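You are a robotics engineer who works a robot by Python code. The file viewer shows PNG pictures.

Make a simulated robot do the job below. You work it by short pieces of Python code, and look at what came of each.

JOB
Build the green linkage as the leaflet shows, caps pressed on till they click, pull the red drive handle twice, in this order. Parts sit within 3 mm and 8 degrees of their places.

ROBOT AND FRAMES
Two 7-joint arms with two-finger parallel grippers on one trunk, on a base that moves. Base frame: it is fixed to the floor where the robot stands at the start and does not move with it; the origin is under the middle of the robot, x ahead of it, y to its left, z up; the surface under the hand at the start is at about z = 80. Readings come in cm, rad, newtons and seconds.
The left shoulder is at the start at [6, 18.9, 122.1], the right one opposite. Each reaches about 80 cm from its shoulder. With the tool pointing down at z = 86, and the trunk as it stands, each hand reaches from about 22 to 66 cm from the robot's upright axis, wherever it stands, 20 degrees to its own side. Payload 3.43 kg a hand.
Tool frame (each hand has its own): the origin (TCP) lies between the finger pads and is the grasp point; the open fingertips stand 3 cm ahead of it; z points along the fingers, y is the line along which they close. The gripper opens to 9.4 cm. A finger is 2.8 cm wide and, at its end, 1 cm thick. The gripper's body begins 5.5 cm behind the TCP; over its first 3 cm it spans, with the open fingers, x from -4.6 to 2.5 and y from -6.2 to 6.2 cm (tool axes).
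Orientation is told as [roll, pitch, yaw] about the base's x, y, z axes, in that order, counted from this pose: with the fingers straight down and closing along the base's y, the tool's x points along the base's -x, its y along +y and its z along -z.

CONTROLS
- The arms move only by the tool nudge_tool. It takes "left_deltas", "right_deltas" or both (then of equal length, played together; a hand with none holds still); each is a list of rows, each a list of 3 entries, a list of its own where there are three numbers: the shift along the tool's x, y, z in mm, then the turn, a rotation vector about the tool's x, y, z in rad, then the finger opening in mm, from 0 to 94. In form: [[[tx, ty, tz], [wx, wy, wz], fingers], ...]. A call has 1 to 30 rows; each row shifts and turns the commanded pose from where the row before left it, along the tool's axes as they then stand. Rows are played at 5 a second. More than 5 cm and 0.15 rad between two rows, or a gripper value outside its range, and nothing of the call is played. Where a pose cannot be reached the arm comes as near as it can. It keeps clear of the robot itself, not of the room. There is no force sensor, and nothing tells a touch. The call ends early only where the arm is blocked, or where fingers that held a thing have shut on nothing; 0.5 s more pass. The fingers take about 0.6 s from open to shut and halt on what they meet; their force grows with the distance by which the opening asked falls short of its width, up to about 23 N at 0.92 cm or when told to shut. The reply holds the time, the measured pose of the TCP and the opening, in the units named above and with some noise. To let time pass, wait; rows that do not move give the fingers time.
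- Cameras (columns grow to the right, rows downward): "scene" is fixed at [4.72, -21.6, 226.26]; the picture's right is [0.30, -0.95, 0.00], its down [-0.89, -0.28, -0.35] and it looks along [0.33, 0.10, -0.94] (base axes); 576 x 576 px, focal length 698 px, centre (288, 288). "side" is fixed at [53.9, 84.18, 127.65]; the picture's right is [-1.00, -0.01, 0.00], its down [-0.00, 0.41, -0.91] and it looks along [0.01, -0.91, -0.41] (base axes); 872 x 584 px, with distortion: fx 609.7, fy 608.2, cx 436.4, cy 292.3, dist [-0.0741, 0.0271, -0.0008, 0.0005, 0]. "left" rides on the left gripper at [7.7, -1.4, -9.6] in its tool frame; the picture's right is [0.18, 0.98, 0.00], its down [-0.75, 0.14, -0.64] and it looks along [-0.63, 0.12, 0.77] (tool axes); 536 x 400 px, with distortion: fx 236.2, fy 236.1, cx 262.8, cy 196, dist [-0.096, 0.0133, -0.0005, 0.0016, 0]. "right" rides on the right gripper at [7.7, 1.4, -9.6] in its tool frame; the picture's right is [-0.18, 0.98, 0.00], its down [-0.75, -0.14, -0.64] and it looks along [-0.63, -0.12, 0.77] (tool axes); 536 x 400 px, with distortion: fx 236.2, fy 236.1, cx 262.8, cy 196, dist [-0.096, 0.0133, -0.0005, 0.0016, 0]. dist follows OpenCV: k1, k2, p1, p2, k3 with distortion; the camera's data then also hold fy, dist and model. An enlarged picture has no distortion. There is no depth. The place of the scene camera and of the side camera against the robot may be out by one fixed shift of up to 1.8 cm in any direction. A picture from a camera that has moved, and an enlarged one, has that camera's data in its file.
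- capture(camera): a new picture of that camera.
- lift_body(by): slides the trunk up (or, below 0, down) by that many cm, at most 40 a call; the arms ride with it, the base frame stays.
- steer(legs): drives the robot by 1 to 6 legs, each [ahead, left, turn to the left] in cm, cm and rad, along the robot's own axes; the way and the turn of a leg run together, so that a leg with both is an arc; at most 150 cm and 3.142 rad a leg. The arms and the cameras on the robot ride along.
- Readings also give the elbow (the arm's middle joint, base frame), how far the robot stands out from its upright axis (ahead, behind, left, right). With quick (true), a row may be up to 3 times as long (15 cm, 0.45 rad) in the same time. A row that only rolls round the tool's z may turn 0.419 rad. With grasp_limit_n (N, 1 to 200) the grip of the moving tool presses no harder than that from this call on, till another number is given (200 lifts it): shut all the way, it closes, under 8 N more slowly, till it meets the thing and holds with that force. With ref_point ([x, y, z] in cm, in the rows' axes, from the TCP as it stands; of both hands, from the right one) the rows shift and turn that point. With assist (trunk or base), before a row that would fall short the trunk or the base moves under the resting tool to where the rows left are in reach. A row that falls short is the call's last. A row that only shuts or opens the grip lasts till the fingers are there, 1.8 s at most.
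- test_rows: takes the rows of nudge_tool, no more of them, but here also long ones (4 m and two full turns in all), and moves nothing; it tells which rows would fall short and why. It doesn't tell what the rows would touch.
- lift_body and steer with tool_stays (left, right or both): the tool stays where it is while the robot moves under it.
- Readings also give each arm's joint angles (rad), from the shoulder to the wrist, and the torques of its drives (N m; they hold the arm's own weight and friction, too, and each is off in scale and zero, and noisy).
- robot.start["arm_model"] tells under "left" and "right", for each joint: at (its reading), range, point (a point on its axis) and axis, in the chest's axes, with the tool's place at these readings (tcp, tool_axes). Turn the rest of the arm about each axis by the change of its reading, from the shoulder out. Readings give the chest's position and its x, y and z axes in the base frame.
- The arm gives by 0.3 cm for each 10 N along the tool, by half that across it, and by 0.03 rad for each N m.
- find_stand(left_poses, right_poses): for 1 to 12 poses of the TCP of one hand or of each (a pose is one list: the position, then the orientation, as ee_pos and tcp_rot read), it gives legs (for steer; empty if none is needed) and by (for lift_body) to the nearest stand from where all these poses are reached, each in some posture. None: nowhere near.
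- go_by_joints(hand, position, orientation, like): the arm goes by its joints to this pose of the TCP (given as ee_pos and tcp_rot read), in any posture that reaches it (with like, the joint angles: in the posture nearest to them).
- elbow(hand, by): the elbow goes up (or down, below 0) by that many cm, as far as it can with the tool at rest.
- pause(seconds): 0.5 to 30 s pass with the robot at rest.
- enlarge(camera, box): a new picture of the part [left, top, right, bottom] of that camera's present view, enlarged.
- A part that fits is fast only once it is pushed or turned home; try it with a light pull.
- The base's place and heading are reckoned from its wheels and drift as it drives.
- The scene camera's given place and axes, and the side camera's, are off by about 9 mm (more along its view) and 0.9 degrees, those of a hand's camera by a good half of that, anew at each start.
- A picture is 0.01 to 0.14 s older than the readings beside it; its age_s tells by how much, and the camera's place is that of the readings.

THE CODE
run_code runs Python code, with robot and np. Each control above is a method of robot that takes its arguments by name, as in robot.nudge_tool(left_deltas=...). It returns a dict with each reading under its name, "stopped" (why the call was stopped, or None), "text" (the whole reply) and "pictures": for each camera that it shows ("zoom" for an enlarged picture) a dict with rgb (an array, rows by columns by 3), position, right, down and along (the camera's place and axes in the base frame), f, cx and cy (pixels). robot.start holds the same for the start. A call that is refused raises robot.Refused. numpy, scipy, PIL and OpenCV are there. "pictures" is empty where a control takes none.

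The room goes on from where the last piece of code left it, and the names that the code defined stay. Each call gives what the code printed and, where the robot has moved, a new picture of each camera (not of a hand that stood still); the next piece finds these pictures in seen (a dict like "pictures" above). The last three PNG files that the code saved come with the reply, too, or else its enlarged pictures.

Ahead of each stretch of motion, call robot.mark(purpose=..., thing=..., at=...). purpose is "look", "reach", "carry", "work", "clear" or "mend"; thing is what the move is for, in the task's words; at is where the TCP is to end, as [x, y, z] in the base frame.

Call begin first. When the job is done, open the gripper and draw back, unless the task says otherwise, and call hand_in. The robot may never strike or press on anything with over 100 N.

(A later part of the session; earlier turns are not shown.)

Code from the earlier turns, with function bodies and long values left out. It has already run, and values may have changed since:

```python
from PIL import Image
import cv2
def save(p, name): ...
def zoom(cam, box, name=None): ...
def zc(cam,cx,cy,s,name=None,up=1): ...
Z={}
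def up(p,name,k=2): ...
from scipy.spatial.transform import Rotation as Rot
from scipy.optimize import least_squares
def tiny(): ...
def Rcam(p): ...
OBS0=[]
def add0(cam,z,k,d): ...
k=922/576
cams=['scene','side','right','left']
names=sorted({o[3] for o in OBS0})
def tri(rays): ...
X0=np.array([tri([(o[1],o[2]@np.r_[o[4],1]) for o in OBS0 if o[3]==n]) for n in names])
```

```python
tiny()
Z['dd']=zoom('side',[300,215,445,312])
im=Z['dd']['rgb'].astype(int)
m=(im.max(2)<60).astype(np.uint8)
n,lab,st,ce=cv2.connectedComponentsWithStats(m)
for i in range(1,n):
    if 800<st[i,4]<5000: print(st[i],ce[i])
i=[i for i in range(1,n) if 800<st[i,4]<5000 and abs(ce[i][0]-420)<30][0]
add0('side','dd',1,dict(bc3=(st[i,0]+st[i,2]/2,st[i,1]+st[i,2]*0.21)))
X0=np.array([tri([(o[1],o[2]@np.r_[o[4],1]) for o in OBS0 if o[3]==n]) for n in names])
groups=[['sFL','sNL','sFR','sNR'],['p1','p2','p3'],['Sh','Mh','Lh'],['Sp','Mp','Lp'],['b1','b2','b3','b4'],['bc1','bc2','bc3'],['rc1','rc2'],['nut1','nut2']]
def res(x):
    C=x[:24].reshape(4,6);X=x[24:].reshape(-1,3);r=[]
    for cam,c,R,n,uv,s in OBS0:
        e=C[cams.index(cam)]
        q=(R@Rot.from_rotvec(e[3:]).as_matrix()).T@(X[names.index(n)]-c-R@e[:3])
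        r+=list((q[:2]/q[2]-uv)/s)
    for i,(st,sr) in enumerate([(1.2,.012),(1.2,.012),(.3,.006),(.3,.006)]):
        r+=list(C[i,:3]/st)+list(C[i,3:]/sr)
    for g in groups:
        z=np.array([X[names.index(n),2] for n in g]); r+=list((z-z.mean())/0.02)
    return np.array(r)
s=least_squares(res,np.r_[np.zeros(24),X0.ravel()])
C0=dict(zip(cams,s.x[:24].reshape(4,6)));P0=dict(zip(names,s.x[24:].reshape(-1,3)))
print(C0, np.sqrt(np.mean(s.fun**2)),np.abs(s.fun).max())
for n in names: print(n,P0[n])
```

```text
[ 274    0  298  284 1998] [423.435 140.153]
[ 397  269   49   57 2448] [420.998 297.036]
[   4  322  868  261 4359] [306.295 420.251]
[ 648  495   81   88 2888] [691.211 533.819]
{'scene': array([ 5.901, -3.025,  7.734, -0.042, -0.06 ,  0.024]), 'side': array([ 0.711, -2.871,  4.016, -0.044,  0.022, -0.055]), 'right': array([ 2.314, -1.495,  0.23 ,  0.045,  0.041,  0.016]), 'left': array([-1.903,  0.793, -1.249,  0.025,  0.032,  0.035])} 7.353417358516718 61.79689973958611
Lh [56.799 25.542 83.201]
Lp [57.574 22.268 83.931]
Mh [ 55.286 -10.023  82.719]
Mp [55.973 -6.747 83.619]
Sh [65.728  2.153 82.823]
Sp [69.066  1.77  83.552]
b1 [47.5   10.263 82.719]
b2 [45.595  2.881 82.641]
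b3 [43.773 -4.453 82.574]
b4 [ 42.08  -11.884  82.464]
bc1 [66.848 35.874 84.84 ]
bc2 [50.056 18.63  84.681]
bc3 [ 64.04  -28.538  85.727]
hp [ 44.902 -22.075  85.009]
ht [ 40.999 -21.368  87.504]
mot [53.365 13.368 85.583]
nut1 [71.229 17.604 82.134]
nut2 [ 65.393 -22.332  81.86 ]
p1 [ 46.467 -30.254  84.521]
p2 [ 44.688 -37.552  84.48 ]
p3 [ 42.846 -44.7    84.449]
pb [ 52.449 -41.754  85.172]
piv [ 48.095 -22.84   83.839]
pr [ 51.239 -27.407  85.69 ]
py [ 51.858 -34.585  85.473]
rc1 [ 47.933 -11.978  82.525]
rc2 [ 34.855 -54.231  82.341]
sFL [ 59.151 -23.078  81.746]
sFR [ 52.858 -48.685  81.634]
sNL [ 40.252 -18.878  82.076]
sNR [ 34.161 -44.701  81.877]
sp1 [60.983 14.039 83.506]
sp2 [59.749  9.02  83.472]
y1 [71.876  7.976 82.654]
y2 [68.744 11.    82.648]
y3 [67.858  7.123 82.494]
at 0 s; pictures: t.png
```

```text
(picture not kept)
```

```python
OBS0.pop()
add0('side','dd',1,dict(bc3=(397+24.5,269+10.3)))
s=least_squares(res,np.r_[np.zeros(24),X0.ravel()],loss='soft_l1')
C0=dict(zip(cams,s.x[:24].reshape(4,6)));P0=dict(zip(names,s.x[24:].reshape(-1,3)))
print(C0, np.sqrt(np.mean(s.fun**2)),np.abs(s.fun).max())
print([(o[0],o[3],s.fun[2*i:2*i+2]) for i,o in enumerate(OBS0) if np.abs(s.fun[2*i:2*i+2]).max()>2])
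for n in names: print(n,P0[n])
```

```text
{'scene': array([-1.044,  0.045,  0.873, -0.004,  0.009,  0.009]), 'side': array([ 0.3  ,  0.349, -1.258, -0.005, -0.007,  0.004]), 'right': array([-0.083,  0.068, -0.194,  0.002,  0.002,  0.001]), 'left': array([-0.057, -0.021,  0.173, -0.001,  0.004, -0.001])} 0.34902364255806795 1.085045351941871
[]
Lh [60.692 25.281 81.979]
Lp [61.474 21.774 82.845]
Mh [ 59.197 -12.66   81.972]
Mp [59.894 -9.104 82.846]
Sh [70.46   0.133 81.98 ]
Sp [74.042 -0.264 82.845]
b1 [50.671  8.995 81.172]
b2 [48.804  1.22  81.175]
b3 [46.965 -6.55  81.175]
b4 [ 45.118 -14.341  81.173]
bc1 [71.978 35.635 81.793]
bc2 [53.631 17.385 81.8  ]
bc3 [ 68.97  -30.929  81.795]
hp [ 47.872 -25.094  84.661]
ht [ 43.605 -24.167  87.131]
mot [56.939 12.248 84.013]
nut1 [76.237 16.511 81.565]
nut2 [ 70.229 -26.119  81.556]
p1 [ 49.502 -33.813  84.671]
p2 [ 47.643 -41.565  84.677]
p3 [ 45.744 -49.288  84.673]
pb [ 55.835 -46.114  86.033]
piv [ 51.346 -26.004  83.633]
pr [ 54.575 -30.76   86.037]
py [ 55.2   -38.452  86.045]
rc1 [ 51.283 -14.603  81.835]
rc2 [ 37.345 -59.687  81.838]
sFL [ 63.404 -26.722  81.67 ]
sFR [ 56.867 -54.08   81.673]
sNL [ 43.007 -21.872  81.666]
sNR [ 36.465 -49.237  81.672]
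sp1 [65.296 12.812 82.212]
sp2 [64.009  7.448 82.195]
y1 [77.108  6.348 81.696]
y2 [73.735  9.359 81.692]
y3 [72.751  5.269 81.686]
at 0 s; pictures: none, as the robot has not moved
```

```python
CE={k:v.copy() for k,v in C0.items()}
def campose(cam,p):
    R=Rcam(p);e=CE[cam]
    return np.array(p['position'])+R@e[:3], R@Rot.from_rotvec(e[3:]).as_matrix()
def proj(cam,p,X,pose=None):
    c,R=pose if pose is not None else campose(cam,p)
    q=(np.atleast_2d(X)-c)@R; xy=q[:,:2]/q[:,2:]
    if 'dist' in p:
        k1,k2,p1,p2,k3=p['dist'];x,y=xy.T;r2=x*x+y*y;f=1+k1*r2+k2*r2*r2
        xy=np.c_[x*f+2*p1*x*y+p2*(r2+2*x*x),y*f+p1*(r2+2*y*y)+2*p2*x*y]
    uv=xy*[p['f'],p.get('fy',p['f'])]+[p['cx'],p['cy']]
    return uv[0] if np.ndim(X)==1 else uv
def ray(cam,p,u,v,pose=None):
    c,R=pose if pose is not None else campose(cam,p)
    return c,R@np.array([(u-p['cx'])/p['f'],(v-p['cy'])/p['f'],1])
def onz(cam,p,u,v,z,pose=None):
    c,d=ray(cam,p,u,v,pose); return c+d*(z-c[2])/d[2]
FULL=dict(scene=(576,576),side=(872,584),left=(536,400),right=(536,400))
def zat(cam,X,mag=6,ref=None):
    p=ref if ref is not None else (robot.start['pictures'][cam] if cam in('scene','side') else robot.capture(camera=cam)['pictures'][cam])
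    u,v=proj(cam,p,np.array(X,float));W,H=FULL[cam];w,h=W/mag,H/mag
    l=min(max(u-w/2,0),W-w);t=min(max(v-h/2,0),H-h)
    return zoom(cam,[round(l),round(t),round(l+w),round(t+h)])
def zheight(cam,p,u,v,X):
    # height and lateral offset in the vertical plane through X facing the camera
    c,d=ray(cam,p,u,v);n=(X-c)*[1,1,0];n/=np.linalg.norm(n)
    Q=c+d*((X-c)@n)/(d@n); return Q[2],(Q-X)@np.array([n[1],-n[0],0])
Z['e1']=zat('side',(P0['Lh']+P0['bc2'])/2,7); save(Z['e1'],'a.png')
Z['e2']=zat('side',P0['Sh']+[-1.5,0,0],9); save(Z['e2'],'b.png')
Z['e3']=zat('side',P0['hp']+[0,0,1],10); save(Z['e3'],'c.png')
```

```text
at 0 s; pictures: a.png, b.png, c.png
```

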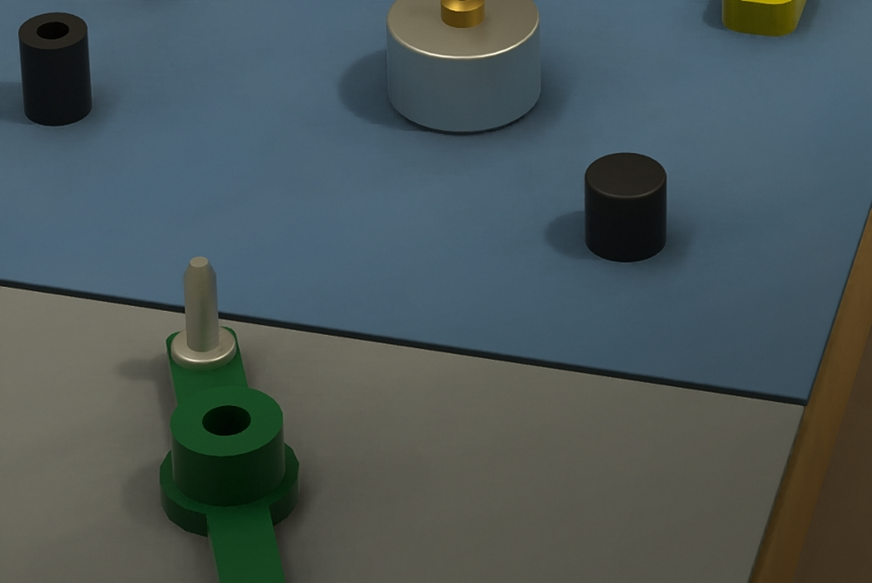

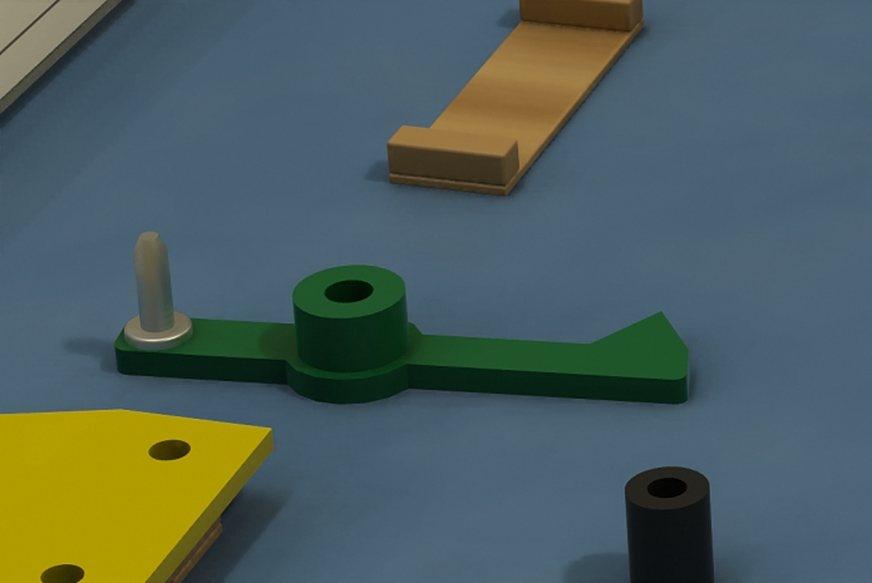

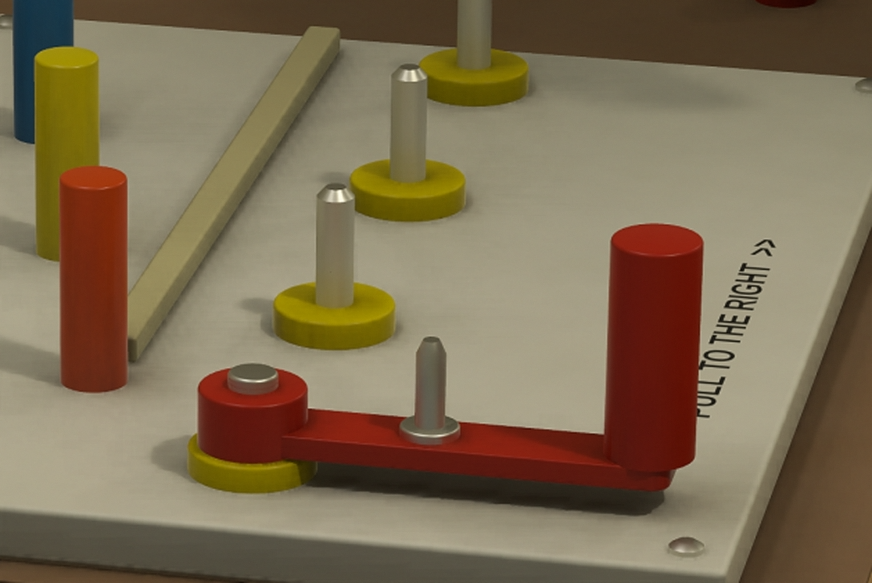

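```python
def dim(z,X,lab,l,r):
    a=zheight('side',Z[z],*l,P0[X]);b=zheight('side',Z[z],*r,P0[X]);print(lab,'z %.2f dia %.2f'%((a[0]+b[0])/2,abs(a[1]-b[1])))
dim('e1','bc2','cap top',(585,174),(666.5,174));dim('e1','bc2','cap bottom',(585.5,239),(666,239))
dim('e1','Lh','hub top',(170,421),(283,421));dim('e1','Lh','hole',(202.5,420),(251,420));dim('e1','Lh','flange top',(160,470),(299,470));dim('e1','Lh','flange bot',(161,495),(299,495))
dim('e1','Lp','pin tip',(189,262),(208,262));dim('e1','Lp','pin',(184,275),(216,275));dim('e1','Lp','washer',(171,344),(235,344))
dim('e2','Sh','hub top',(293,291),(406,291));dim('e2','Sh','hub base',(297,346),(408,346));dim('e2','Sh','bot',(297,372),(408,372))
dim('e3','p1','post tip',(325,187),(346,187));dim('e3','p1','post',(317,196),(354,196));dim('e3','p1','collar top',(274,301),(395,301));dim('e3','p1','collar bot',(274,328),(395,328))
dim('e3','hp','hpin tip',(423,339),(440,339));dim('e3','hp','hpin',(416,351),(446,351));dim('e3','hp','washer',(400,426),(460,426))
dim('e3','ht','handle top',(611,240),(704,240));dim('e3','ht','handle bot',(604,452),(695,452))
dim('e3','piv','piv top',(228,372),(278,372));dim('e3','piv','hub top',(198,386),(308,386))
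dim('da','rc1','red top',(385.5,498),(431.5,498));dim('da','rc1','red bot',(385.5,537),(431.5,537))
dim('db','b1','bar hole',(683,377),(702,377))
for n,uv in dict(a=(688,358),b=(686,378),c=(661,312),d=(590,344),e=(117,348),f=(420,335),g=(420,365)).items(): print(n,onz('side',Z['e2'],*uv,80.8)-P0['Sh'])
k=922/576
print('M tip',onz('scene',Z['sA'],787/k,641/k,80.8)-P0['Mh']); print('L tip',onz('scene',Z['sC'],153/k,634/k,80.8)-P0['Lh'])
for uv in [(0,592),(572,921)]: print('table edge',onz('scene',Z['sA'],uv[0]/k,uv[1]/k,80.2))
for uv in [(350,0),(921,312)]: print('leaflet foot',onz('scene',Z['sA'],uv[0]/k,uv[1]/k,80.2))
for uv in [(272,578),(388,648),(278,571),(391,637)]: print('bracket',onz('scene',Z['sA'],uv[0]/k,uv[1]/k,82.8))
for uv in [(250,628),(238,658)]: print('bar edges',onz('scene',Z['sA'],uv[0]/k,uv[1]/k,81.17))
sc=robot.start['pictures']['scene'];sd=robot.start['pictures']['side']
Z['sidefull']=zoom('side',[0,0,872,584]);Z['scfull']=zoom('scene',[0,0,576,576])
def undist(p,u,v):
    K=np.array([[p['f'],0,p['cx']],[0,p['fy'],p['cy']],[0,0,1]])
    x=cv2.undistortPoints(np.array([[[u,v]]],float),K,np.array(p['dist']))[0,0]; return x*p['f']+[p['cx'],p['cy']]
for a,b in [((293,41),(115,191)),((475,132),(345,106)),((259,159),(236,371)),((269,14),(64,206))]:
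    print('leaflet corner',tri([ray('scene',sc,*a),ray('side',sd,*undist(sd,*b))]))
tiny()
```

```text
cap top z 81.82 dia 1.58
cap bottom z 80.31 dia 1.57
hub top z 81.95 dia 1.99
hole z 81.97 dia 0.85
flange top z 80.88 dia 2.46
flange bot z 80.33 dia 2.45
pin tip z 82.85 dia 0.35
pin z 82.57 dia 0.59
washer z 81.02 dia 1.18
hub top z 81.96 dia 1.98
hub base z 80.85 dia 1.95
bot z 80.32 dia 1.96
post tip z 84.72 dia 0.44
post z 84.52 dia 0.78
collar top z 82.16 dia 2.56
collar bot z 81.54 dia 2.57
hpin tip z 84.69 dia 0.33
hpin z 84.44 dia 0.59
washer z 82.84 dia 1.19
handle top z 87.10 dia 1.79
handle bot z 82.66 dia 1.78
piv top z 83.64 dia 1.00
hub top z 83.34 dia 2.19
red top z 81.86 dia 1.58
red bot z 80.38 dia 1.58
bar hole z 81.17 dia 0.70
a [-6.004  0.363 -1.18 ]
b [-6.043  1.091 -1.18 ]
c [-5.341 -1.352 -1.18 ]
d [-4.194 -0.155 -1.18 ]
e [ 4.273 -0.014 -1.18 ]
f [-1.094 -0.492 -1.18 ]
g [-1.256  0.615 -1.18 ]
M tip [-2.094 -8.302 -1.172]
L tip [-1.977 10.983 -1.179]
table edge [48.667 15.794 80.2  ]
table edge [ 41.151 -14.996  80.2  ]
leaflet foot [84.448  9.579 80.2  ]
leaflet foot [ 75.959 -22.85   80.2  ]
bracket [52.298  3.116 82.8  ]
bracket [50.568 -3.165 82.8  ]
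bracket [52.716  2.955 82.8  ]
bracket [51.129 -3.136 82.8  ]
bar edges [50.133  3.597 81.17 ]
bar edges [48.538  3.668 81.17 ]
leaflet corner [ 98.498   6.218 106.956]
leaflet corner [ 76.394 -33.313 115.29 ]
leaflet corner [84.249  9.983 80.732]
leaflet corner [102.628  12.679 107.186]
at 0 s; pictures: t.png
```

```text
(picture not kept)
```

```python
print('leg foot',tri([ray('scene',sc,217,357),ray('side',sd,*undist(sd,505,459))]), onz('scene',sc,217,357,0))
print('leg right foot',onz('scene',sc,455,492,0))
for z in (20,30,35,40):
    print(z,[onz('scene',sc,*uv,z)[:2] for uv in [(85,419),(130,422),(190,438),(250,458),(283,474)]],[onz('side',sd,*undist(sd,*uv),z)[:2] for uv in [(586,545),(595,522),(620,513),(740,510),(590,583)]])
def pose(n,yaw,z=84): return [float(P0[n][0]),float(P0[n][1]),z,0,0,float(np.radians(yaw))]
Lp=[pose('Sh',173.7),pose('Lh',102.6),pose('bc1',0),pose('bc2',0),pose('p1',-13.4,86),pose('p3',-13.4,86),pose('p3',-13.4,92),pose('bc1',0,92)]
Rp=[pose('Mh',-101),pose('p2',-13.4,86),pose('rc2',-13),pose('rc1',-13),pose('b3',76.6),pose('ht',-13)]
r=robot.find_stand(left_poses=Lp,right_poses=Rp);print(r['text'])
zoom('side',[436,200,872,584],'a.png')
zoom('scene',[0,276,400,576],'b.png')
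```

```text
leg foot [41.934  6.761 61.24 ] [53.3   17.523  0.   ]
leg right foot [ 34.098 -67.19    0.   ]
20 [array([20.063, 45.025]), array([23.084, 32.128]), array([23.843, 13.812]), array([23.519, -4.589]), array([ 22.016, -14.974])] [array([ 21.929, -13.742]), array([ 18.399, -20.644]), array([ 11.786, -23.44 ]), array([-17.529, -23.848]), array([23.176, -3.473])]
30 [array([19.313, 41.834]), array([22.187, 29.564]), array([22.908, 12.14 ]), array([22.6  , -5.364]), array([ 21.171, -15.244])] [array([24.865, -4.543]), array([ 21.662, -10.805]), array([ 15.663, -13.342]), array([-10.935, -13.712]), array([25.996,  4.774])]
35 [array([18.938, 40.238]), array([21.738, 28.283]), array([22.441, 11.304]), array([22.141, -5.752]), array([ 20.748, -15.379])] [array([26.333,  0.057]), array([23.293, -5.885]), array([17.601, -8.293]), array([-7.638, -8.644]), array([27.407,  8.897])]
40 [array([18.563, 38.643]), array([21.289, 27.001]), array([21.974, 10.468]), array([21.682, -6.14 ]), array([ 20.326, -15.514])] [array([27.801,  4.656]), array([24.925, -0.966]), array([19.539, -3.244]), array([-4.34 , -3.575]), array([28.817, 13.021])]
legs: [[22.5, -15.0, 0.0], [0.0, 0.0, -0.262]]
by: 0.0
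at 0 s; pictures: scene, side, a.png, b.png
```

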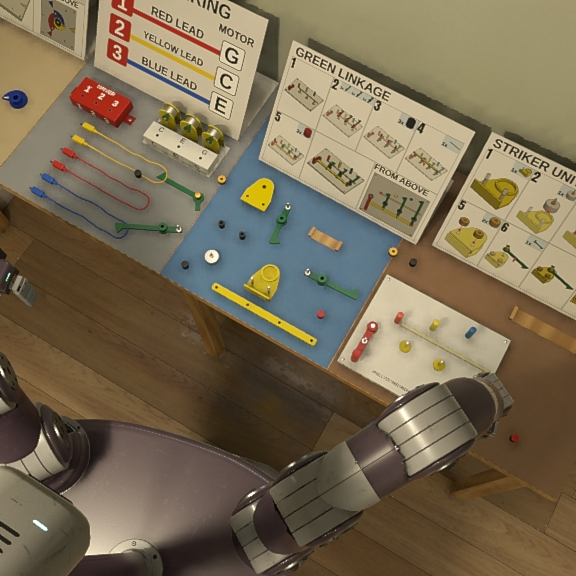

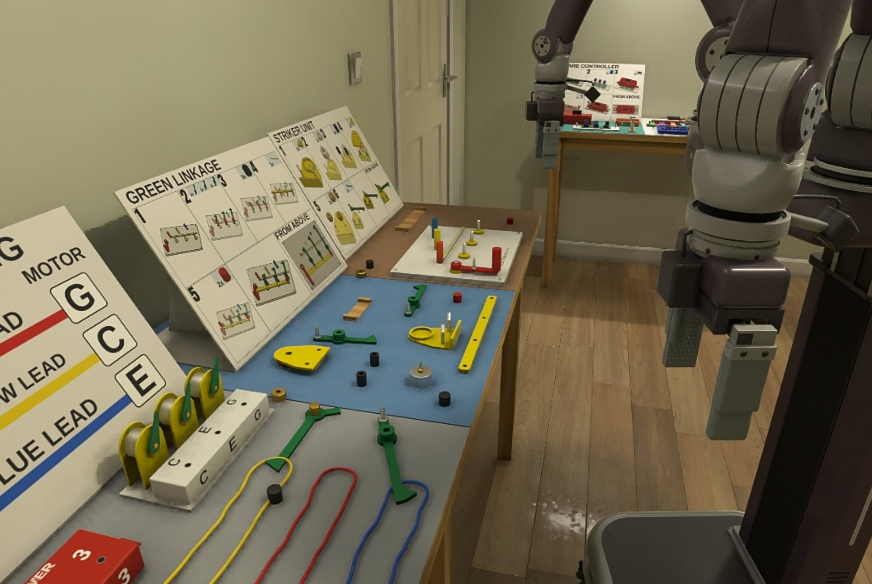

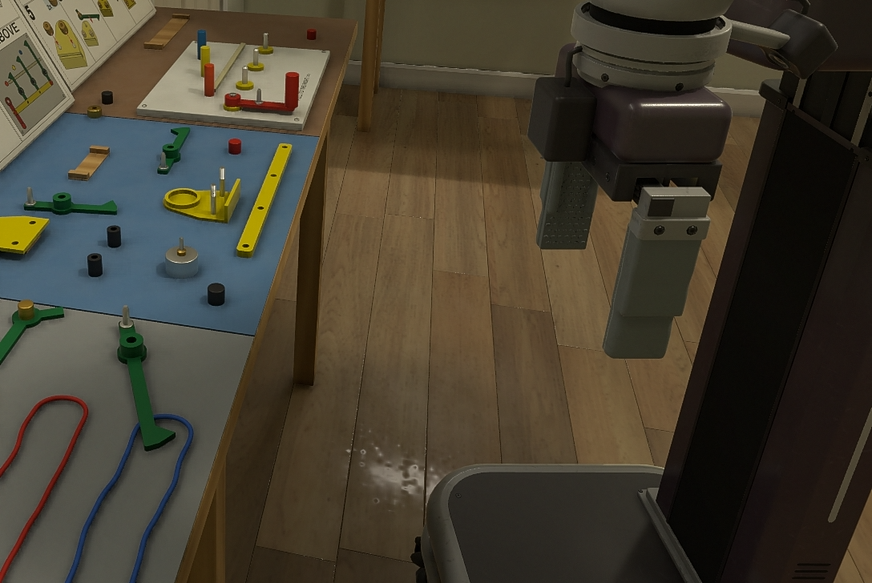

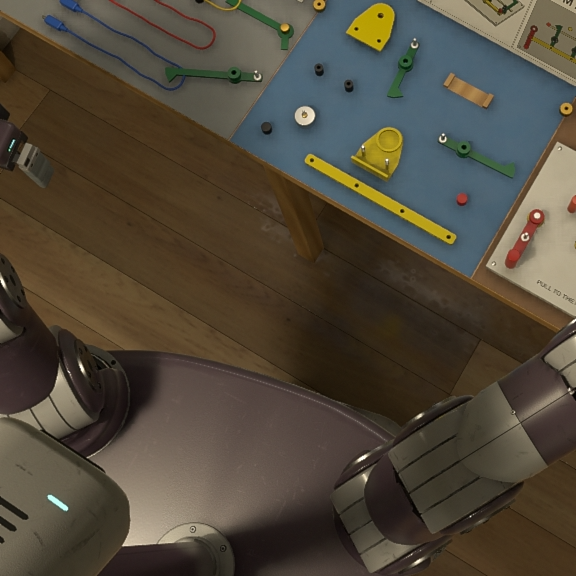

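```python
import time
from scipy.ndimage import map_coordinates, gaussian_filter
# models: stacks of upright cylinders (r, zbottom, ztop) relative to the reference point
HUB=[(0.43,0,0),(1.0,-1.1,0)]
PIN=[(0.17,0,0),(0.3,-1.8,-0.27,'notop'),(0.6,-2.0,-1.82)]
POST=[(0.22,0,0),(0.39,-2.53,-0.19,'notop'),(1.29,-3.13,-2.53)]
CAP=[(0.795,-1.5,0)]
MOD=dict(Sh=HUB,Mh=HUB,Lh=HUB,Sp=PIN,Mp=PIN,Lp=PIN,hp=PIN,p1=POST,p2=POST,p3=POST,bc1=CAP,bc2=CAP,bc3=CAP,rc1=CAP,rc2=CAP,
 ht=[(0.9,-4.45,0)],piv=[(0.5,-0.3,0),(1.1,-1.5,-0.3)],pr=[(0.7,-4.5,0)],py=[(0.7,-4.5,0)],pb=[(0.7,-4.5,0)],
 sp1=[(0.33,0,0),(0.7,-1.9,0)],sp2=[(0.33,0,0),(0.7,-1.9,0)],nut1=[(0.3,0,0)],nut2=[(0.3,0,0)],y1=[(0.5,0,0)],y2=[(0.35,0,0)],y3=[(0.35,0,0)])
for n in ('b1','b2','b3','b4'): MOD[n]=[(0.35,0,0)]
def edges(model,X,c,A=np.eye(3),N=48):
    cl=A.T@(c-X);P=[];T=[]
    az=np.arctan2(cl[1],cl[0]);dh=np.hypot(cl[0],cl[1])
    for m in model:
        r,z0,z1=m[:3];th=np.linspace(0,2*np.pi,N,endpoint=False)
        if len(m)==3:
            P+=[[r*np.cos(t),r*np.sin(t),z1] for t in th];T+=[[-np.sin(t),np.cos(t),0] for t in th]
        if z1>z0 and dh>r:
            a=np.arccos(r/dh)
            for t in az+np.linspace(-a,a,N//2): P.append([r*np.cos(t),r*np.sin(t),z0]);T.append([-np.sin(t),np.cos(t),0])
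            for t in (az-a,az+a):
                for z in np.linspace(z0,z1,10): P.append([r*np.cos(t),r*np.sin(t),z]);T.append([0,0,1])
    P=np.array(P);T=np.array(T,float);vis=np.ones(len(P),bool)
    D=cl-P;D/=np.linalg.norm(D,axis=1)[:,None]
    S=P[:,None,:]+D[:,None,:]*np.linspace(0.03,7,140)[None,:,None]
    for m in model:
        r,z0,z1=m[:3]
        vis&=~((np.hypot(S[...,0],S[...,1])<r-0.01)&(S[...,2]>z0)&(S[...,2]<z1-0.005)).any(1)
    return P[vis]@A.T+X,T[vis]@A.T
def grads(p,sig=1.2):
    if '_g' not in p:
        im=np.sqrt(p['rgb'].astype(np.float32)+8)*12
        im=cv2.GaussianBlur(im,(0,0),sig)
        p['_g']=(np.gradient(im,axis=1),np.gradient(im,axis=0))
    return p['_g']
def gsample(p,U,n):
    gx,gy=grads(p);sh=U.shape[:-1]
    mx=(U[...,0]-0.5).astype(np.float32).reshape(sh[0],-1);my=(U[...,1]-0.5).astype(np.float32).reshape(sh[0],-1)
    a=cv2.remap(gx,mx,my,cv2.INTER_LINEAR);b=cv2.remap(gy,mx,my,cv2.INTER_LINEAR)
    return np.linalg.norm(a*n[:,0,None,None]+b*n[:,1,None,None],axis=-1).reshape(sh)
def fit(p,pose,model,X,search=0.4,A=np.eye(3),scale=True,keep=None):
    X=np.array(X,float);P,T=edges(model,X,pose[0],A)
    if keep is not None:
        k=keep((P-X)@A);P=P[k];T=T[k]
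    U=proj(0,p,P,pose);t=proj(0,p,P+T*0.01,pose)-U;t/=np.linalg.norm(t,axis=1)[:,None]+1e-12;n=np.c_[t[:,1],-t[:,0]]
    u0=proj(0,p,X,pose);ppc=p['f']/((X-pose[0])@pose[1][:,2])
    Rr=search*ppc;stp=max(1.0,Rr/40);g=np.arange(-Rr,Rr+.1,stp);G=np.stack(np.meshgrid(g,g),-1).reshape(-1,2)
    sc_=np.sqrt(np.minimum(gsample(p,U[:,None,:]+G[None],n),6)).mean(0).reshape(len(g),len(g))
    sc_=gaussian_filter(sc_,max(0.5,0.012*ppc/stp));d=G[sc_.argmax()];s=0.;Uc=U.mean(0)
    for w in (max(4,0.05*ppc),max(3,0.03*ppc),max(2.5,0.02*ppc)):
        ts=np.arange(-w,w+.01,0.25);V=U+d+s*(U-Uc)
        m=gsample(p,V[:,None,:]+n[:,None,:]*ts[None,:,None],n);j=m.argmax(1);e=ts[j];mm=m.max(1)
        ok=(j>0)&(j<len(ts)-1)&(mm>0.8);w0=ok*np.minimum(mm,5)/5
        J=np.c_[n,((U-Uc)*n).sum(1)];x=np.zeros(3)
        for it in range(8):
            W=w0/(1+((e-J@x)/max(0.6,0.006*ppc))**2)
            x=np.linalg.solve(J.T@(J*W[:,None])+np.diag([1e-3,1e-3,1e-3 if scale else 1e12]),J.T@(W*e))
        d=d+x[:2];s+=x[2]
    inl=ok&(np.abs(e-J@x)<max(1.0,0.012*ppc))
    uv=u0+d+s*(u0-Uc)
    return dict(uv=uv,xy=(uv-[p['cx'],p['cy']])/p['f'],s=s,q=inl.mean(),V=U+d+s*(U-Uc),inl=inl,ppc=ppc,d=d/ppc,p=p)
def thumb(f,lab,S=150):
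    V=f['V'];c=(V.max(0)+V.min(0))/2;h=max((V.max(0)-V.min(0)).max()*0.65,15);k=S/(2*h)
    M=np.array([[k,0,S/2-k*(c[0]-.5)-.5],[0,k,S/2-k*(c[1]-.5)-.5]])
    im=cv2.warpAffine(f['p']['rgb'],M,(S,S),flags=cv2.INTER_CUBIC);im=(255*(im/255.)**0.7).astype(np.uint8)
    for v,i in zip(V[::2],f['inl'][::2]):
        x,y=np.floor((v-c)*k+S/2).astype(int)
        if 0<=x<S and 0<=y<S: im[y,x]=(0,255,255) if i else (255,0,255)
    cv2.putText(im,'%s %.2f'%(lab,f['q']),(2,11),0,0.4,(255,255,255),1);return im
def sheet(ims,name,cols=7):
    if not ims: return tiny()
    cols=min(cols,len(ims));ims=ims+[ims[0]*0]*(-len(ims)%cols)
    save(np.vstack([np.hstack(ims[i:i+cols]) for i in range(0,len(ims),cols)]),name)
t0=time.time()
F0={}
for cam in ('side','scene'):
    ims=[]
    for n in MOD:
        if cam=='scene' and n=='p3': continue
        p=zat(cam,P0[n],6);f=fit(p,campose(cam,p),MOD[n],P0[n],0.2);F0[cam,n]=f;ims.append(thumb(f,n,130));f['p']=None
    sheet(ims,cam+'.png',8);print(cam,time.time()-t0,' '.join('%s:%.3f'%(n,f['s']) for (c,n),f in F0.items() if c==cam))
```

```text
side 43.359307527542114 Sh:-0.006 Mh:-0.010 Lh:-0.003 Sp:-0.002 Mp:0.003 Lp:-0.006 hp:0.002 p1:-0.026 p2:-0.024 p3:-0.022 bc1:-0.012 bc2:-0.015 bc3:-0.018 rc1:-0.022 rc2:-0.020 ht:0.001 piv:-0.006 pr:-0.013 py:-0.013 pb:-0.011 sp1:-0.020 sp2:-0.020 nut1:0.091 nut2:0.048 y1:0.005 y2:-0.020 y3:-0.026 b1:-0.018 b2:-0.034 b3:-0.047 b4:-0.036
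scene 66.54892039299011 Sh:-0.006 Mh:-0.008 Lh:-0.009 Sp:-0.034 Mp:-0.054 Lp:-0.052 hp:-0.058 p1:-0.004 p2:-0.005 bc1:-0.014 bc2:-0.011 bc3:-0.012 rc1:-0.008 rc2:-0.011 ht:-0.026 piv:-0.039 pr:-0.013 py:-0.015 pb:-0.015 sp1:-0.020 sp2:-0.019 nut1:0.044 nut2:0.038 y1:-0.010 y2:-0.059 y3:-0.057 b1:-0.040 b2:-0.043 b3:-0.037 b4:-0.040
at 0 s; pictures: side.png, scene.png
```

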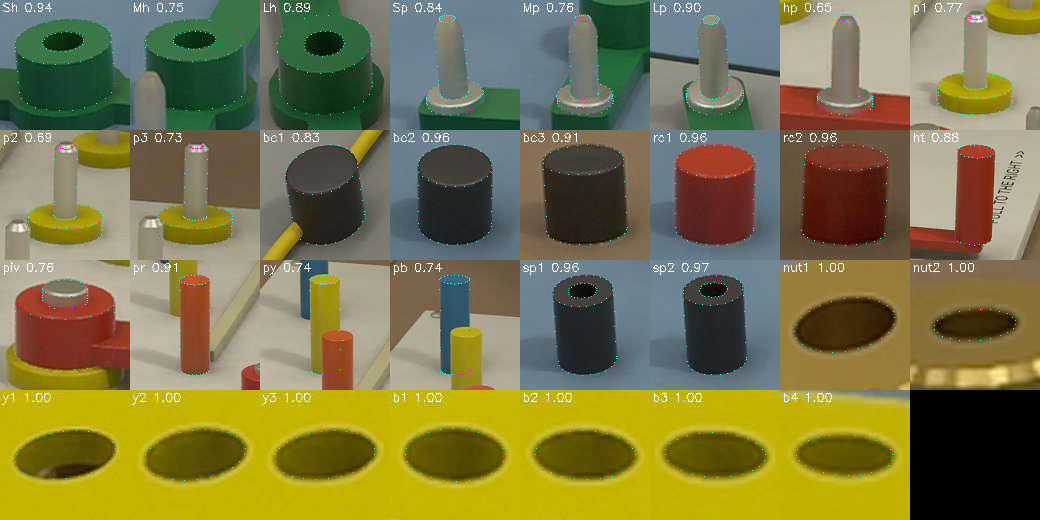

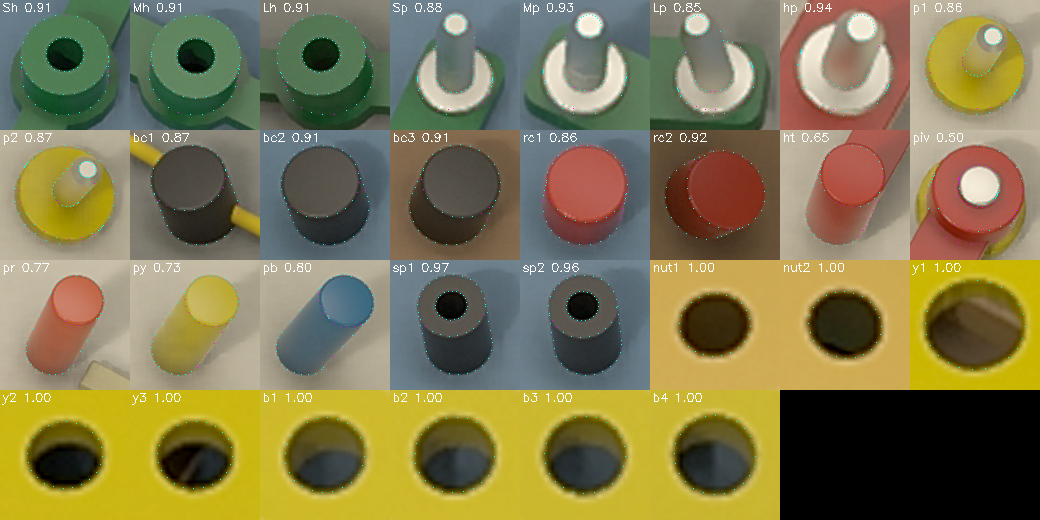

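```python
from scipy.sparse import lil_matrix
POST[:]=[(0.22,0,0),(0.39,-2.49,-0.19,'notop'),(1.28,-3.07,-2.49)]
CAP[:]=[(0.79,-1.47,0)]
MOD['nut1']=MOD['nut2']=[(0.32,0,0)]
LM={n:P0[n].copy() for n in MOD}      # landmark id -> place
CUR={n:n for n in MOD}                # thing -> present landmark id (absent while it is held)
R0=np.diag([-1.,1,-1])
def Rt(rpy): return Rot.from_euler('xyz',rpy).as_matrix()@R0
def Ry(deg): return Rt([0,0,np.radians(deg)])
def rpy(R): return Rot.from_matrix(R@R0.T).as_euler('xyz')
last=robot.start
MOUNT={}
for h,sg in (('left',-1),('right',1)):
    p=robot.start['pictures'][h]
    MOUNT[h]=(np.array([7.7,1.4*sg,-9.6]),Rt([0,0.0011,0]).T@Rcam(p))
VIEWS=[];EP=0;ODO={0:np.zeros(6)}
for cam in ('side','scene'):
    p=robot.start['pictures'][cam]
    VIEWS.append(dict(cam=cam,c=np.array(p['position']),R=Rcam(p),ep=0,e=np.zeros(6),obs={n:(f['xy'],0.012) for (c,n),f in F0.items() if c==cam}))
def rv(w): return cv2.Rodrigues(np.asarray(w,float))[0]
def vpose(v,ce=None,od=None,e=None):
    ce=CE[v['cam']] if ce is None else ce
    if v['cam'] in('side','scene'): return v['c']+v['R']@ce[:3],v['R']@rv(ce[3:])
    t,R=vtool(v,od,e);m,Rm=MOUNT[v['cam']]
    return t+R@(m+Rm@ce[:3]),R@Rm@rv(ce[3:])
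def vtool(v,od=None,e=None):
    od=ODO[v['ep']] if od is None else od;e=v['e'] if e is None else e
    m,Rm=MOUNT[v['cam']];R=v['R']@Rm.T;t=v['c']-R@m
    t=t+e[:3];R=rv(e[3:])@R;Ro=rv(od[3:])
    return Ro@(t-PIV)+PIV+od[:3],Ro@R
PIV=np.array([17.,-13,85])
def hidden(h,Xt,w,mg):
    m=MOUNT[h][0];S=m+(Xt-m)*np.linspace(0,1,300)[:,None];x,y,z=S.T;y=np.abs(y)
    return (((np.abs(x)<1.4+mg)&(y>w/2-mg)&(y<w/2+np.where(z>1,1.0,1.7)+mg)&(z>-5.6)&(z<3+mg))|((x>-4.6)&(x<2.3+mg*.3)&(y<6.2+mg)&(z<-5.5+mg*.3))).any()
def look(h,only=None,skip=(),search=0.4,maxd=60,nmax=16,qmin=0.5,name=None,add=True,e0=None):
    ref=robot.capture(camera=h)['pictures'][h]
    v=dict(cam=h,c=np.array(ref['position']),R=Rcam(ref),ep=EP,e=np.zeros(6) if e0 is None else e0.copy(),obs={},ref=ref)
    pose=vpose(v);t,R=vtool(v);w=last[h+'_gripper_width'];ims=[];cand=[]
    for n,i in CUR.items():
        if (only and n not in only) or n in skip: continue
        X=LM[i];Xm=X+[0,0,min(m[1] for m in MOD[n])/2];q=(Xm-pose[0])@pose[1]
        if q[2]<3 or np.hypot(*q[:2])/q[2]>1.6 or np.linalg.norm(q)>maxd: continue
        u=proj(0,ref,Xm,pose);mg=236*1.0/q[2]
        if not(mg<u[0]<536-mg and mg<u[1]<400-mg) or hidden(h,R.T@(Xm-t),w,0.15): continue
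        cand.append((np.linalg.norm(q),n,i,u))
    for d,n,i,u in sorted(cand,key=lambda a:a[0])[:nmax]:
        U=proj(0,ref,edges(MOD[n],LM[i],pose[0])[0],pose);ext=(U.max(0)-U.min(0))+2*search*236/d*1.5+8
        hh=max(67,ext[1],ext[0]/1.34);ww=hh*1.34;l=np.clip(u[0]-ww/2,0,536-ww);tp=np.clip(u[1]-hh/2,0,400-hh)
        p=zoom(h,[round(l),round(tp),round(l+ww),round(tp+hh)])
        f=fit(p,pose,MOD[n],LM[i],search);ims.append(thumb(f,n,110))
        if f['q']>=(qmin if len(MOD[n])>1 or MOD[n][0][1]<0 else 0.8) and abs(f['s'])<0.09: v['obs'][i]=(f['xy'],0.012)
    sheet(ims,name or h+'_lm.png',9)
    if add: VIEWS.append(v)
    return v
GROUPS=[['p1','p2','p3'],['Sh','Mh','Lh'],['Sp','Mp','Lp'],['b1','b2','b3','b4'],['bc1','bc2','bc3','rc1','rc2'],['nut1','nut2'],['pr','py','pb']]
DIST=[('b1','b4',24.0),('p1','p3',16.0)]
EXTRA=[]
def BA(verbose=True):
    ids=list(LM);eps=[k for k in ODO if k];hv=[i for i,v in enumerate(VIEWS) if v['cam'] in MOUNT]
    o1=24;o2=o1+6*len(eps);o3=o2+6*len(hv)
    x0=np.concatenate([CE[c] for c in cams]+[ODO[k] for k in eps]+[VIEWS[i]['e'] for i in hv]+[LM[n] for n in ids])
    pre=[(np.array([ids.index(n) for n in v['obs']],int),np.array([o[0] for o in v['obs'].values()]).reshape(-1,2),np.array([o[1] for o in v['obs'].values()])) for v in VIEWS]
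    sig=np.concatenate([[1.2]*3+[.012]*3]*2+[[.3]*3+[.006]*3]*2+[[1.5,1.5,.03,.001,.001,.03]]*len(eps)+[[.07]*3+[.002]*3]*len(hv))
    gi=[[ids.index(n) for n in g] for g in GROUPS]
    def res(x,raw=False):
        X=x[o3:].reshape(-1,3);r=[]
        for i,v in enumerate(VIEWS):
            ci=cams.index(v['cam']);od=x[o1+6*eps.index(v['ep']):][:6] if v['ep'] else np.zeros(6)
            c,R=vpose(v,x[6*ci:6*ci+6],od,x[o2+6*hv.index(i):][:6] if i in hv else None)
            k,xy,s=pre[i];q=(X[k]-c)@R;r.append((q[:,:2]-xy*q[:,2:])/s[:,None]/np.sqrt(1+(xy**2).sum(1)*.5)[:,None])
        if raw: return r
        r=np.concatenate(r).ravel();r=np.sign(r)*np.sqrt(4*np.log1p(r*r/4))
        ex=[(X[g,2]-X[g,2].mean())/0.012 for g in gi]+[[(np.linalg.norm(X[ids.index(a)]-X[ids.index(b)])-d)/0.01] for a,b,d in DIST]
        ex+=[f(dict(zip(cams,x[:24].reshape(4,6)))) for f in EXTRA]
        return np.concatenate([r,x[:o3]/sig]+ex)
    s=least_squares(res,x0,x_scale=np.r_[sig,np.ones(len(x0)-o3)*.1],max_nfev=60);x=s.x
    for i,c in enumerate(cams): CE[c]=x[6*i:6*i+6].copy()
    for i,k in enumerate(eps): ODO[k]=x[o1+6*i:][:6].copy()
    for j,i in enumerate(hv): VIEWS[i]['e']=x[o2+6*j:][:6].copy()
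    for i,n in enumerate(ids): LM[n]=x[o3+3*i:][:3].copy()
    r=res(x,True);sd_=np.sqrt(np.diag(np.linalg.pinv(s.jac.T@s.jac)))
    if verbose:
        print('rms',np.sqrt(np.mean(np.concatenate(r)**2)).round(2),'outl',[(i,n,round(float(np.abs(a).max()),1)) for i,v in enumerate(VIEWS) for n,a in zip(v['obs'],r[i]) if np.abs(a).max()>3.5])
        for c in('left','right'): i=cams.index(c);print(c,CE[c][:3],CE[c][3:]*1000,'+-',sd_[6*i:6*i+3])
        for k in eps: print('odo',ODO[k][:3],ODO[k][3:]*1000)
vl=look('left',maxd=80,search=0.25);vr=look('right',maxd=80,search=0.25,nmax=20);BA()
for n in LM: print(n,LM[n],end='; ')
print(MOUNT)
```

```text
rms 0.6 outl []
left [-0.075 -0.021  0.187] [ 0.182  2.604 -1.95 ] +- [0.231 0.248 0.247]
right [-0.113  0.061 -0.196] [0.547 1.305 0.859] +- [0.228 0.249 0.239]
Sh [70.497  0.12  81.976]; Mh [ 59.231 -12.683  81.977]; Lh [60.661 25.228 81.977]; Sp [74.068 -0.29  82.87 ]; Mp [59.916 -9.149 82.873]; Lp [61.44  21.708 82.87 ]; hp [ 47.926 -25.213  84.676]; p1 [ 49.598 -33.816  84.645]; p2 [ 47.745 -41.599  84.645]; p3 [ 45.873 -49.378  84.644]; bc1 [71.927 35.592 81.855]; bc2 [53.611 17.372 81.854]; bc3 [ 69.084 -30.98   81.851]; rc1 [ 51.332 -14.665  81.845]; rc2 [ 37.458 -59.79   81.855]; ht [ 43.639 -24.197  87.121]; piv [ 51.435 -26.024  83.657]; pr [ 54.638 -30.843  86.039]; py [ 55.287 -38.5    86.035]; pb [ 55.916 -46.165  86.039]; sp1 [65.304 12.776 82.233]; sp2 [64.028  7.427 82.235]; nut1 [76.223 16.457 81.583]; nut2 [ 70.264 -26.106  81.586]; y1 [77.125  6.358 81.684]; y2 [73.727  9.33  81.686]; y3 [72.757  5.242 81.687]; b1 [50.659  8.968 81.179]; b2 [48.821  1.178 81.176]; b3 [46.983 -6.605 81.176]; b4 [ 45.144 -14.388  81.178]; {'left': (array([ 7.7, -1.4, -9.6]), array([[ 0.183, -0.753, -0.632],
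       [ 0.983,  0.14 ,  0.118],
       [-0.   , -0.643,  0.766]])), 'right': (array([ 7.7,  1.4, -9.6]), array([[-0.184, -0.753, -0.631],
       [ 0.983, -0.14 , -0.119],
       [ 0.001, -0.642,  0.766]]))}
at 0 s; pictures: left_lm.png, right_lm.png
```

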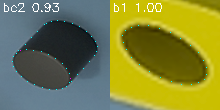

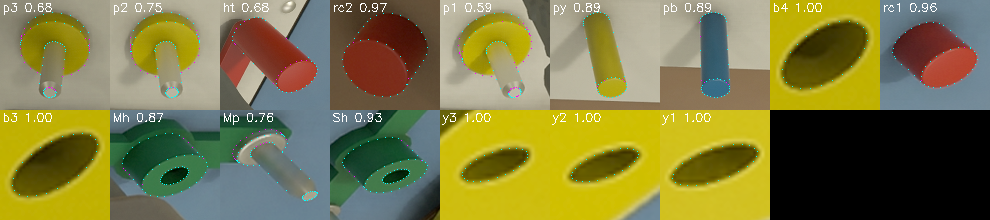

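```python
th=np.radians(-22)
V=np.array([[np.sin(th)/th,-(1-np.cos(th))/th],[(1-np.cos(th))/th,np.sin(th)/th]])
a,l=np.linalg.solve(V,[17.2,-13.1])
robot.mark(purpose="reach",thing="short green lever",at=[63,14.8,101.7])
last=robot.steer(legs=[[float(a),float(l),float(th)]])
print(last['text'])
```

```text
time_s: 2.1
left_ee_pos: [63.69, 14.23, 101.68]
left_tcp_rot: [-0.001, 0.002, -0.386]
left_gripper_width: 9.41
left_joint angles: [0.747, 0.407, 0.431, 1.833, -0.002, 0.471, -0.745]
left_joint torques: [1.21, -11.48, -7.78, -2.94, 0.02, -0.26, -0.04]
left_elbow: [49.04, 9.12, 144.85]
right_ee_pos: [31.1, -65.84, 101.98]
right_tcp_rot: [0.0, 0.003, -0.387]
right_gripper_width: 9.4
right_joint angles: [0.749, 0.389, 0.447, 1.822, -0.002, 0.485, -0.747]
right_joint torques: [0.01, -12.12, -8.35, -3.09, 0.01, -0.02, -0.09]
right_elbow: [24.12, -51.12, 144.83]
trunk travel left (down, up): [-79.3, 19.7]
robot x, y, heading: [17.35, -13.35, -0.389]
stands out: [37.9, 25.7, 49.3, 49.5]
chest position: [17.55, -13.54, 122.09]
chest axes: [[0.9266, -0.3761, -0.0023], [0.3761, 0.9266, 0.0006], [0.0019, -0.0014, 1.0]]
at 2 s; pictures: scene, right, left, side
```

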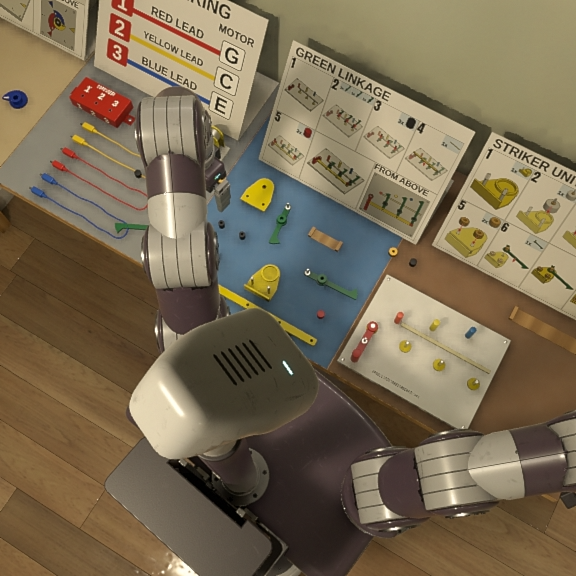

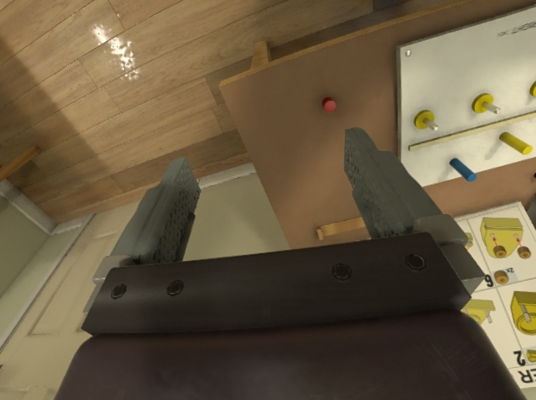

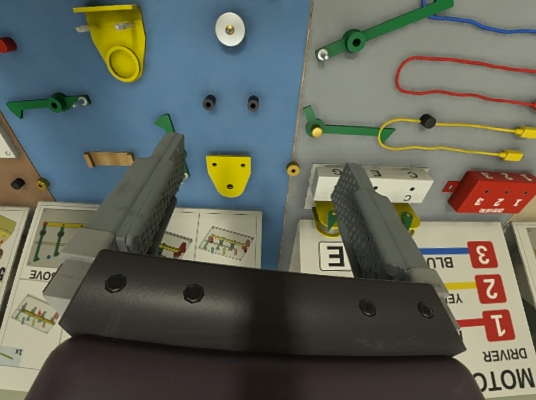

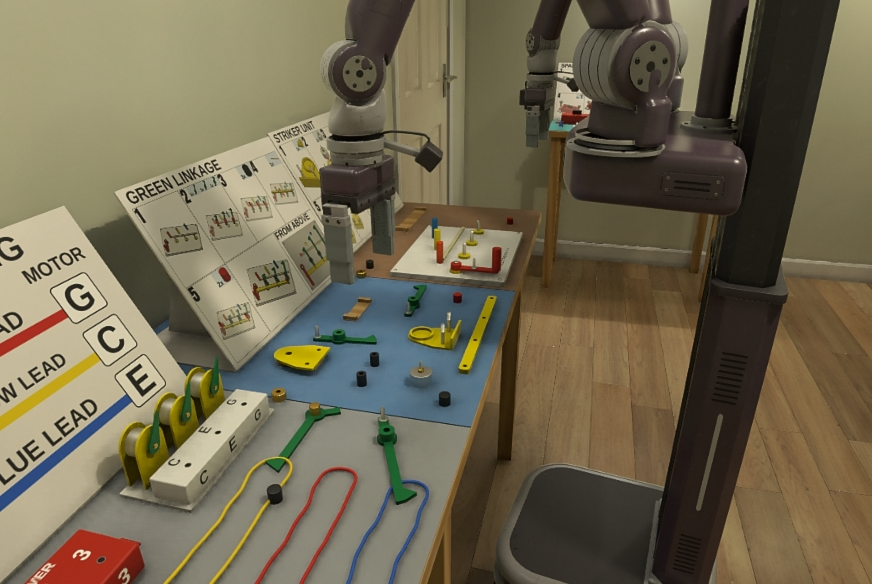

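```python
EP=1;ODO[1]=np.zeros(6)
p=zat('scene',LM['p3'],6);f=fit(p,campose('scene',p),POST,LM['p3'],0.2);VIEWS[1]['obs']['p3']=(f['xy'],0.012)
v=look('left',only=['Lh','Mh','sp1','sp2','bc1'],search=1.5);BA(False);VIEWS.pop()
vl=look('left',search=0.4);vr=look('right',search=0.8);BA()
for h,v in (('left',vl),('right',vr)):
    t,R=vtool(v);t0,R0_=vtool(v,np.zeros(6),np.zeros(6));print(h,t,rpy(R),'raw',t0,rpy(R0_),'e',v['e'])
```

```text
rms 0.68 outl [(5, 'p3', 5.5)]
left [-0.044 -0.024  0.129] [ 0.176  2.115 -3.478] +- [0.214 0.23  0.224]
right [-0.131  0.069 -0.133] [0.672 0.225 2.156] +- [0.214 0.232 0.226]
odo [-0.083  0.124 -0.006] [ 0.404  0.189 -2.843]
left [ 63.646  14.242 101.57 ] [ 0.001  0.004 -0.388] raw [ 63.661  14.242 101.559] [ 0.002  0.003 -0.386] e [-0.012  0.015  0.015 -0.001  0.001  0.   ]
right [ 31.022 -65.708 102.109] [ 0.002  0.006 -0.388] raw [ 31.241 -65.77  102.186] [ 0.002  0.006 -0.384] e [ 0.012 -0.015 -0.047  0.     0.    -0.001]
at 2 s; pictures: left_lm.png, right_lm.png
```

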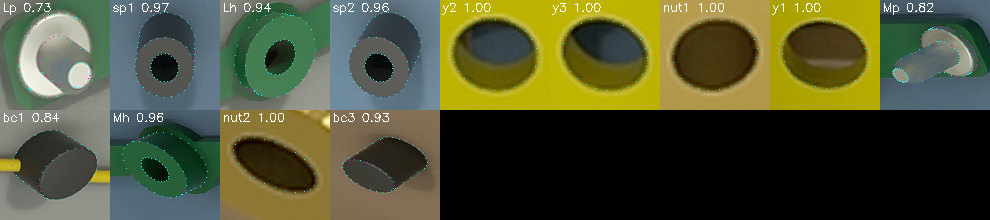

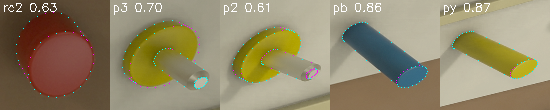

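```python
def drawpts(p,pose,segs,k=1,gam=0.7):
    im=cv2.resize(p['rgb'],None,fx=k,fy=k,interpolation=cv2.INTER_CUBIC);im=np.ascontiguousarray((255*(im/255.)**gam).astype(np.uint8))
    for S in segs:
        U=proj(0,p,np.array(S),pose)*k-0.5
        cv2.polylines(im,[np.round(U*16).astype(np.int32)],False,(0,255,255),1,cv2.LINE_AA,4)
    return im
def fingersegs(t,R,w):
    out=[]
    for sg in (1,-1):
        out.append([t+R@[x,sg*w/2,z] for x,z in [(-1.4,-1),(-1.4,3),(1.4,3),(1.4,-1)]])
        out.append([t+R@[x,sg*(w/2+y),3] for x,y in [(-1.4,0),(-1.4,1),(1.4,1),(1.4,0)]])
    return out
t,R=vtool(vl)
p=zat('side',t+[0,0,-1],6);save(drawpts(p,campose('side',p),fingersegs(t,R,9.4)),'a.png')
p=zoom('left',[110,115,230,205]);a=drawpts(p,vpose(vl),fingersegs(t,R,9.4))
p=zoom('left',[295,145,415,235]);b=drawpts(p,vpose(vl),fingersegs(t,R,9.4));save(np.hstack([a,b]),'b.png')
```

```text
at 2 s; pictures: a.png, b.png
```

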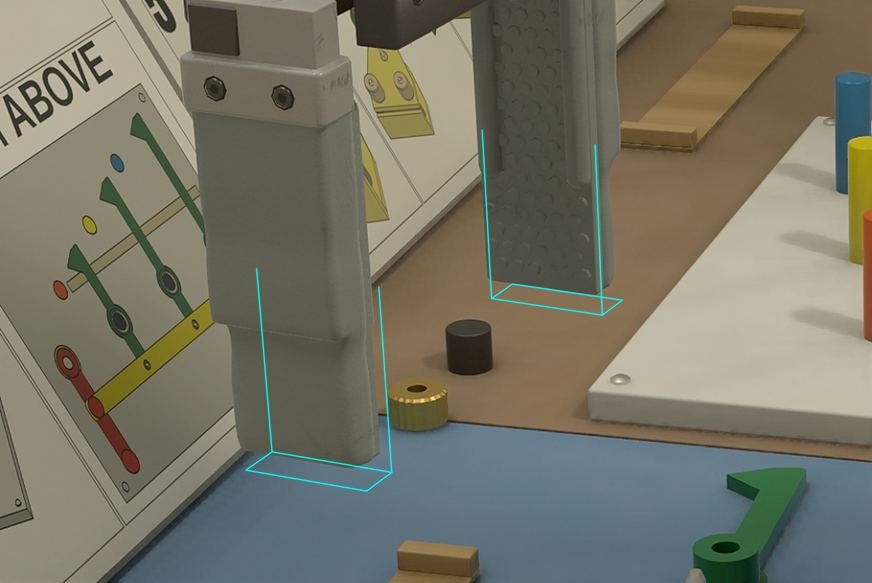

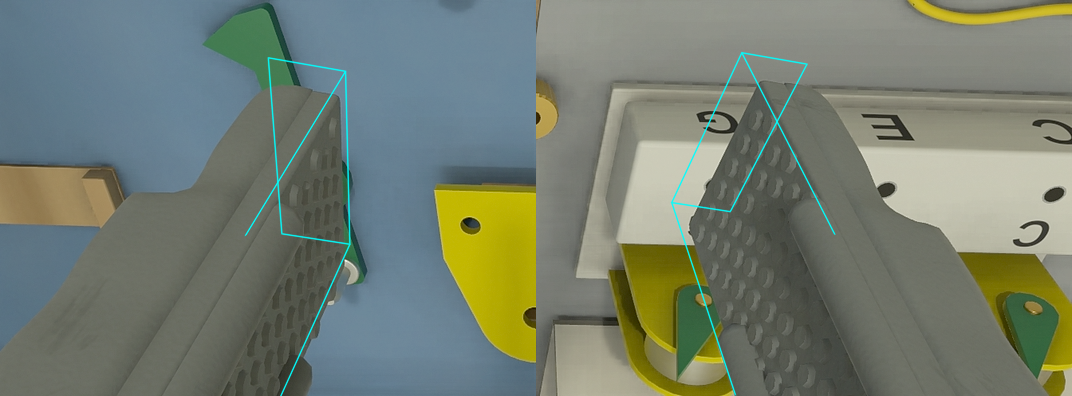

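```python
def gam(p,k=1,g=0.6): 
    im=cv2.resize(p['rgb'],None,fx=k,fy=k,interpolation=cv2.INTER_CUBIC).astype(float)
    lo,hi=np.percentile(im,[0.5,90]);return (255*np.clip((im-lo)/(hi-lo),0,1)**0.8).astype(np.uint8)
Z['fl1']=zoom('left',[130,122,220,189]);Z['fl2']=zoom('left',[305,152,395,219])
Z['fr1']=zoom('right',[135,148,225,215]);Z['fr2']=zoom('right',[315,118,405,185])
save(np.vstack([np.hstack([gam(Z['fl1']),gam(Z['fl2'])]),np.hstack([gam(Z['fr1']),gam(Z['fr2'])])]),'a.png')
Z['fs']=zat('side',t+[0,0,-2],10);save(gam(Z['fs']),'b.png')
t2,R2=vtool(vr);Z['fs2']=zat('side',t2+[0,0,-2],14);save(drawpts(Z['fs2'],campose('side',Z['fs2']),fingersegs(t2,R2,9.4)),'c.png')
```

```text
at 2 s; pictures: a.png, b.png, c.png
```

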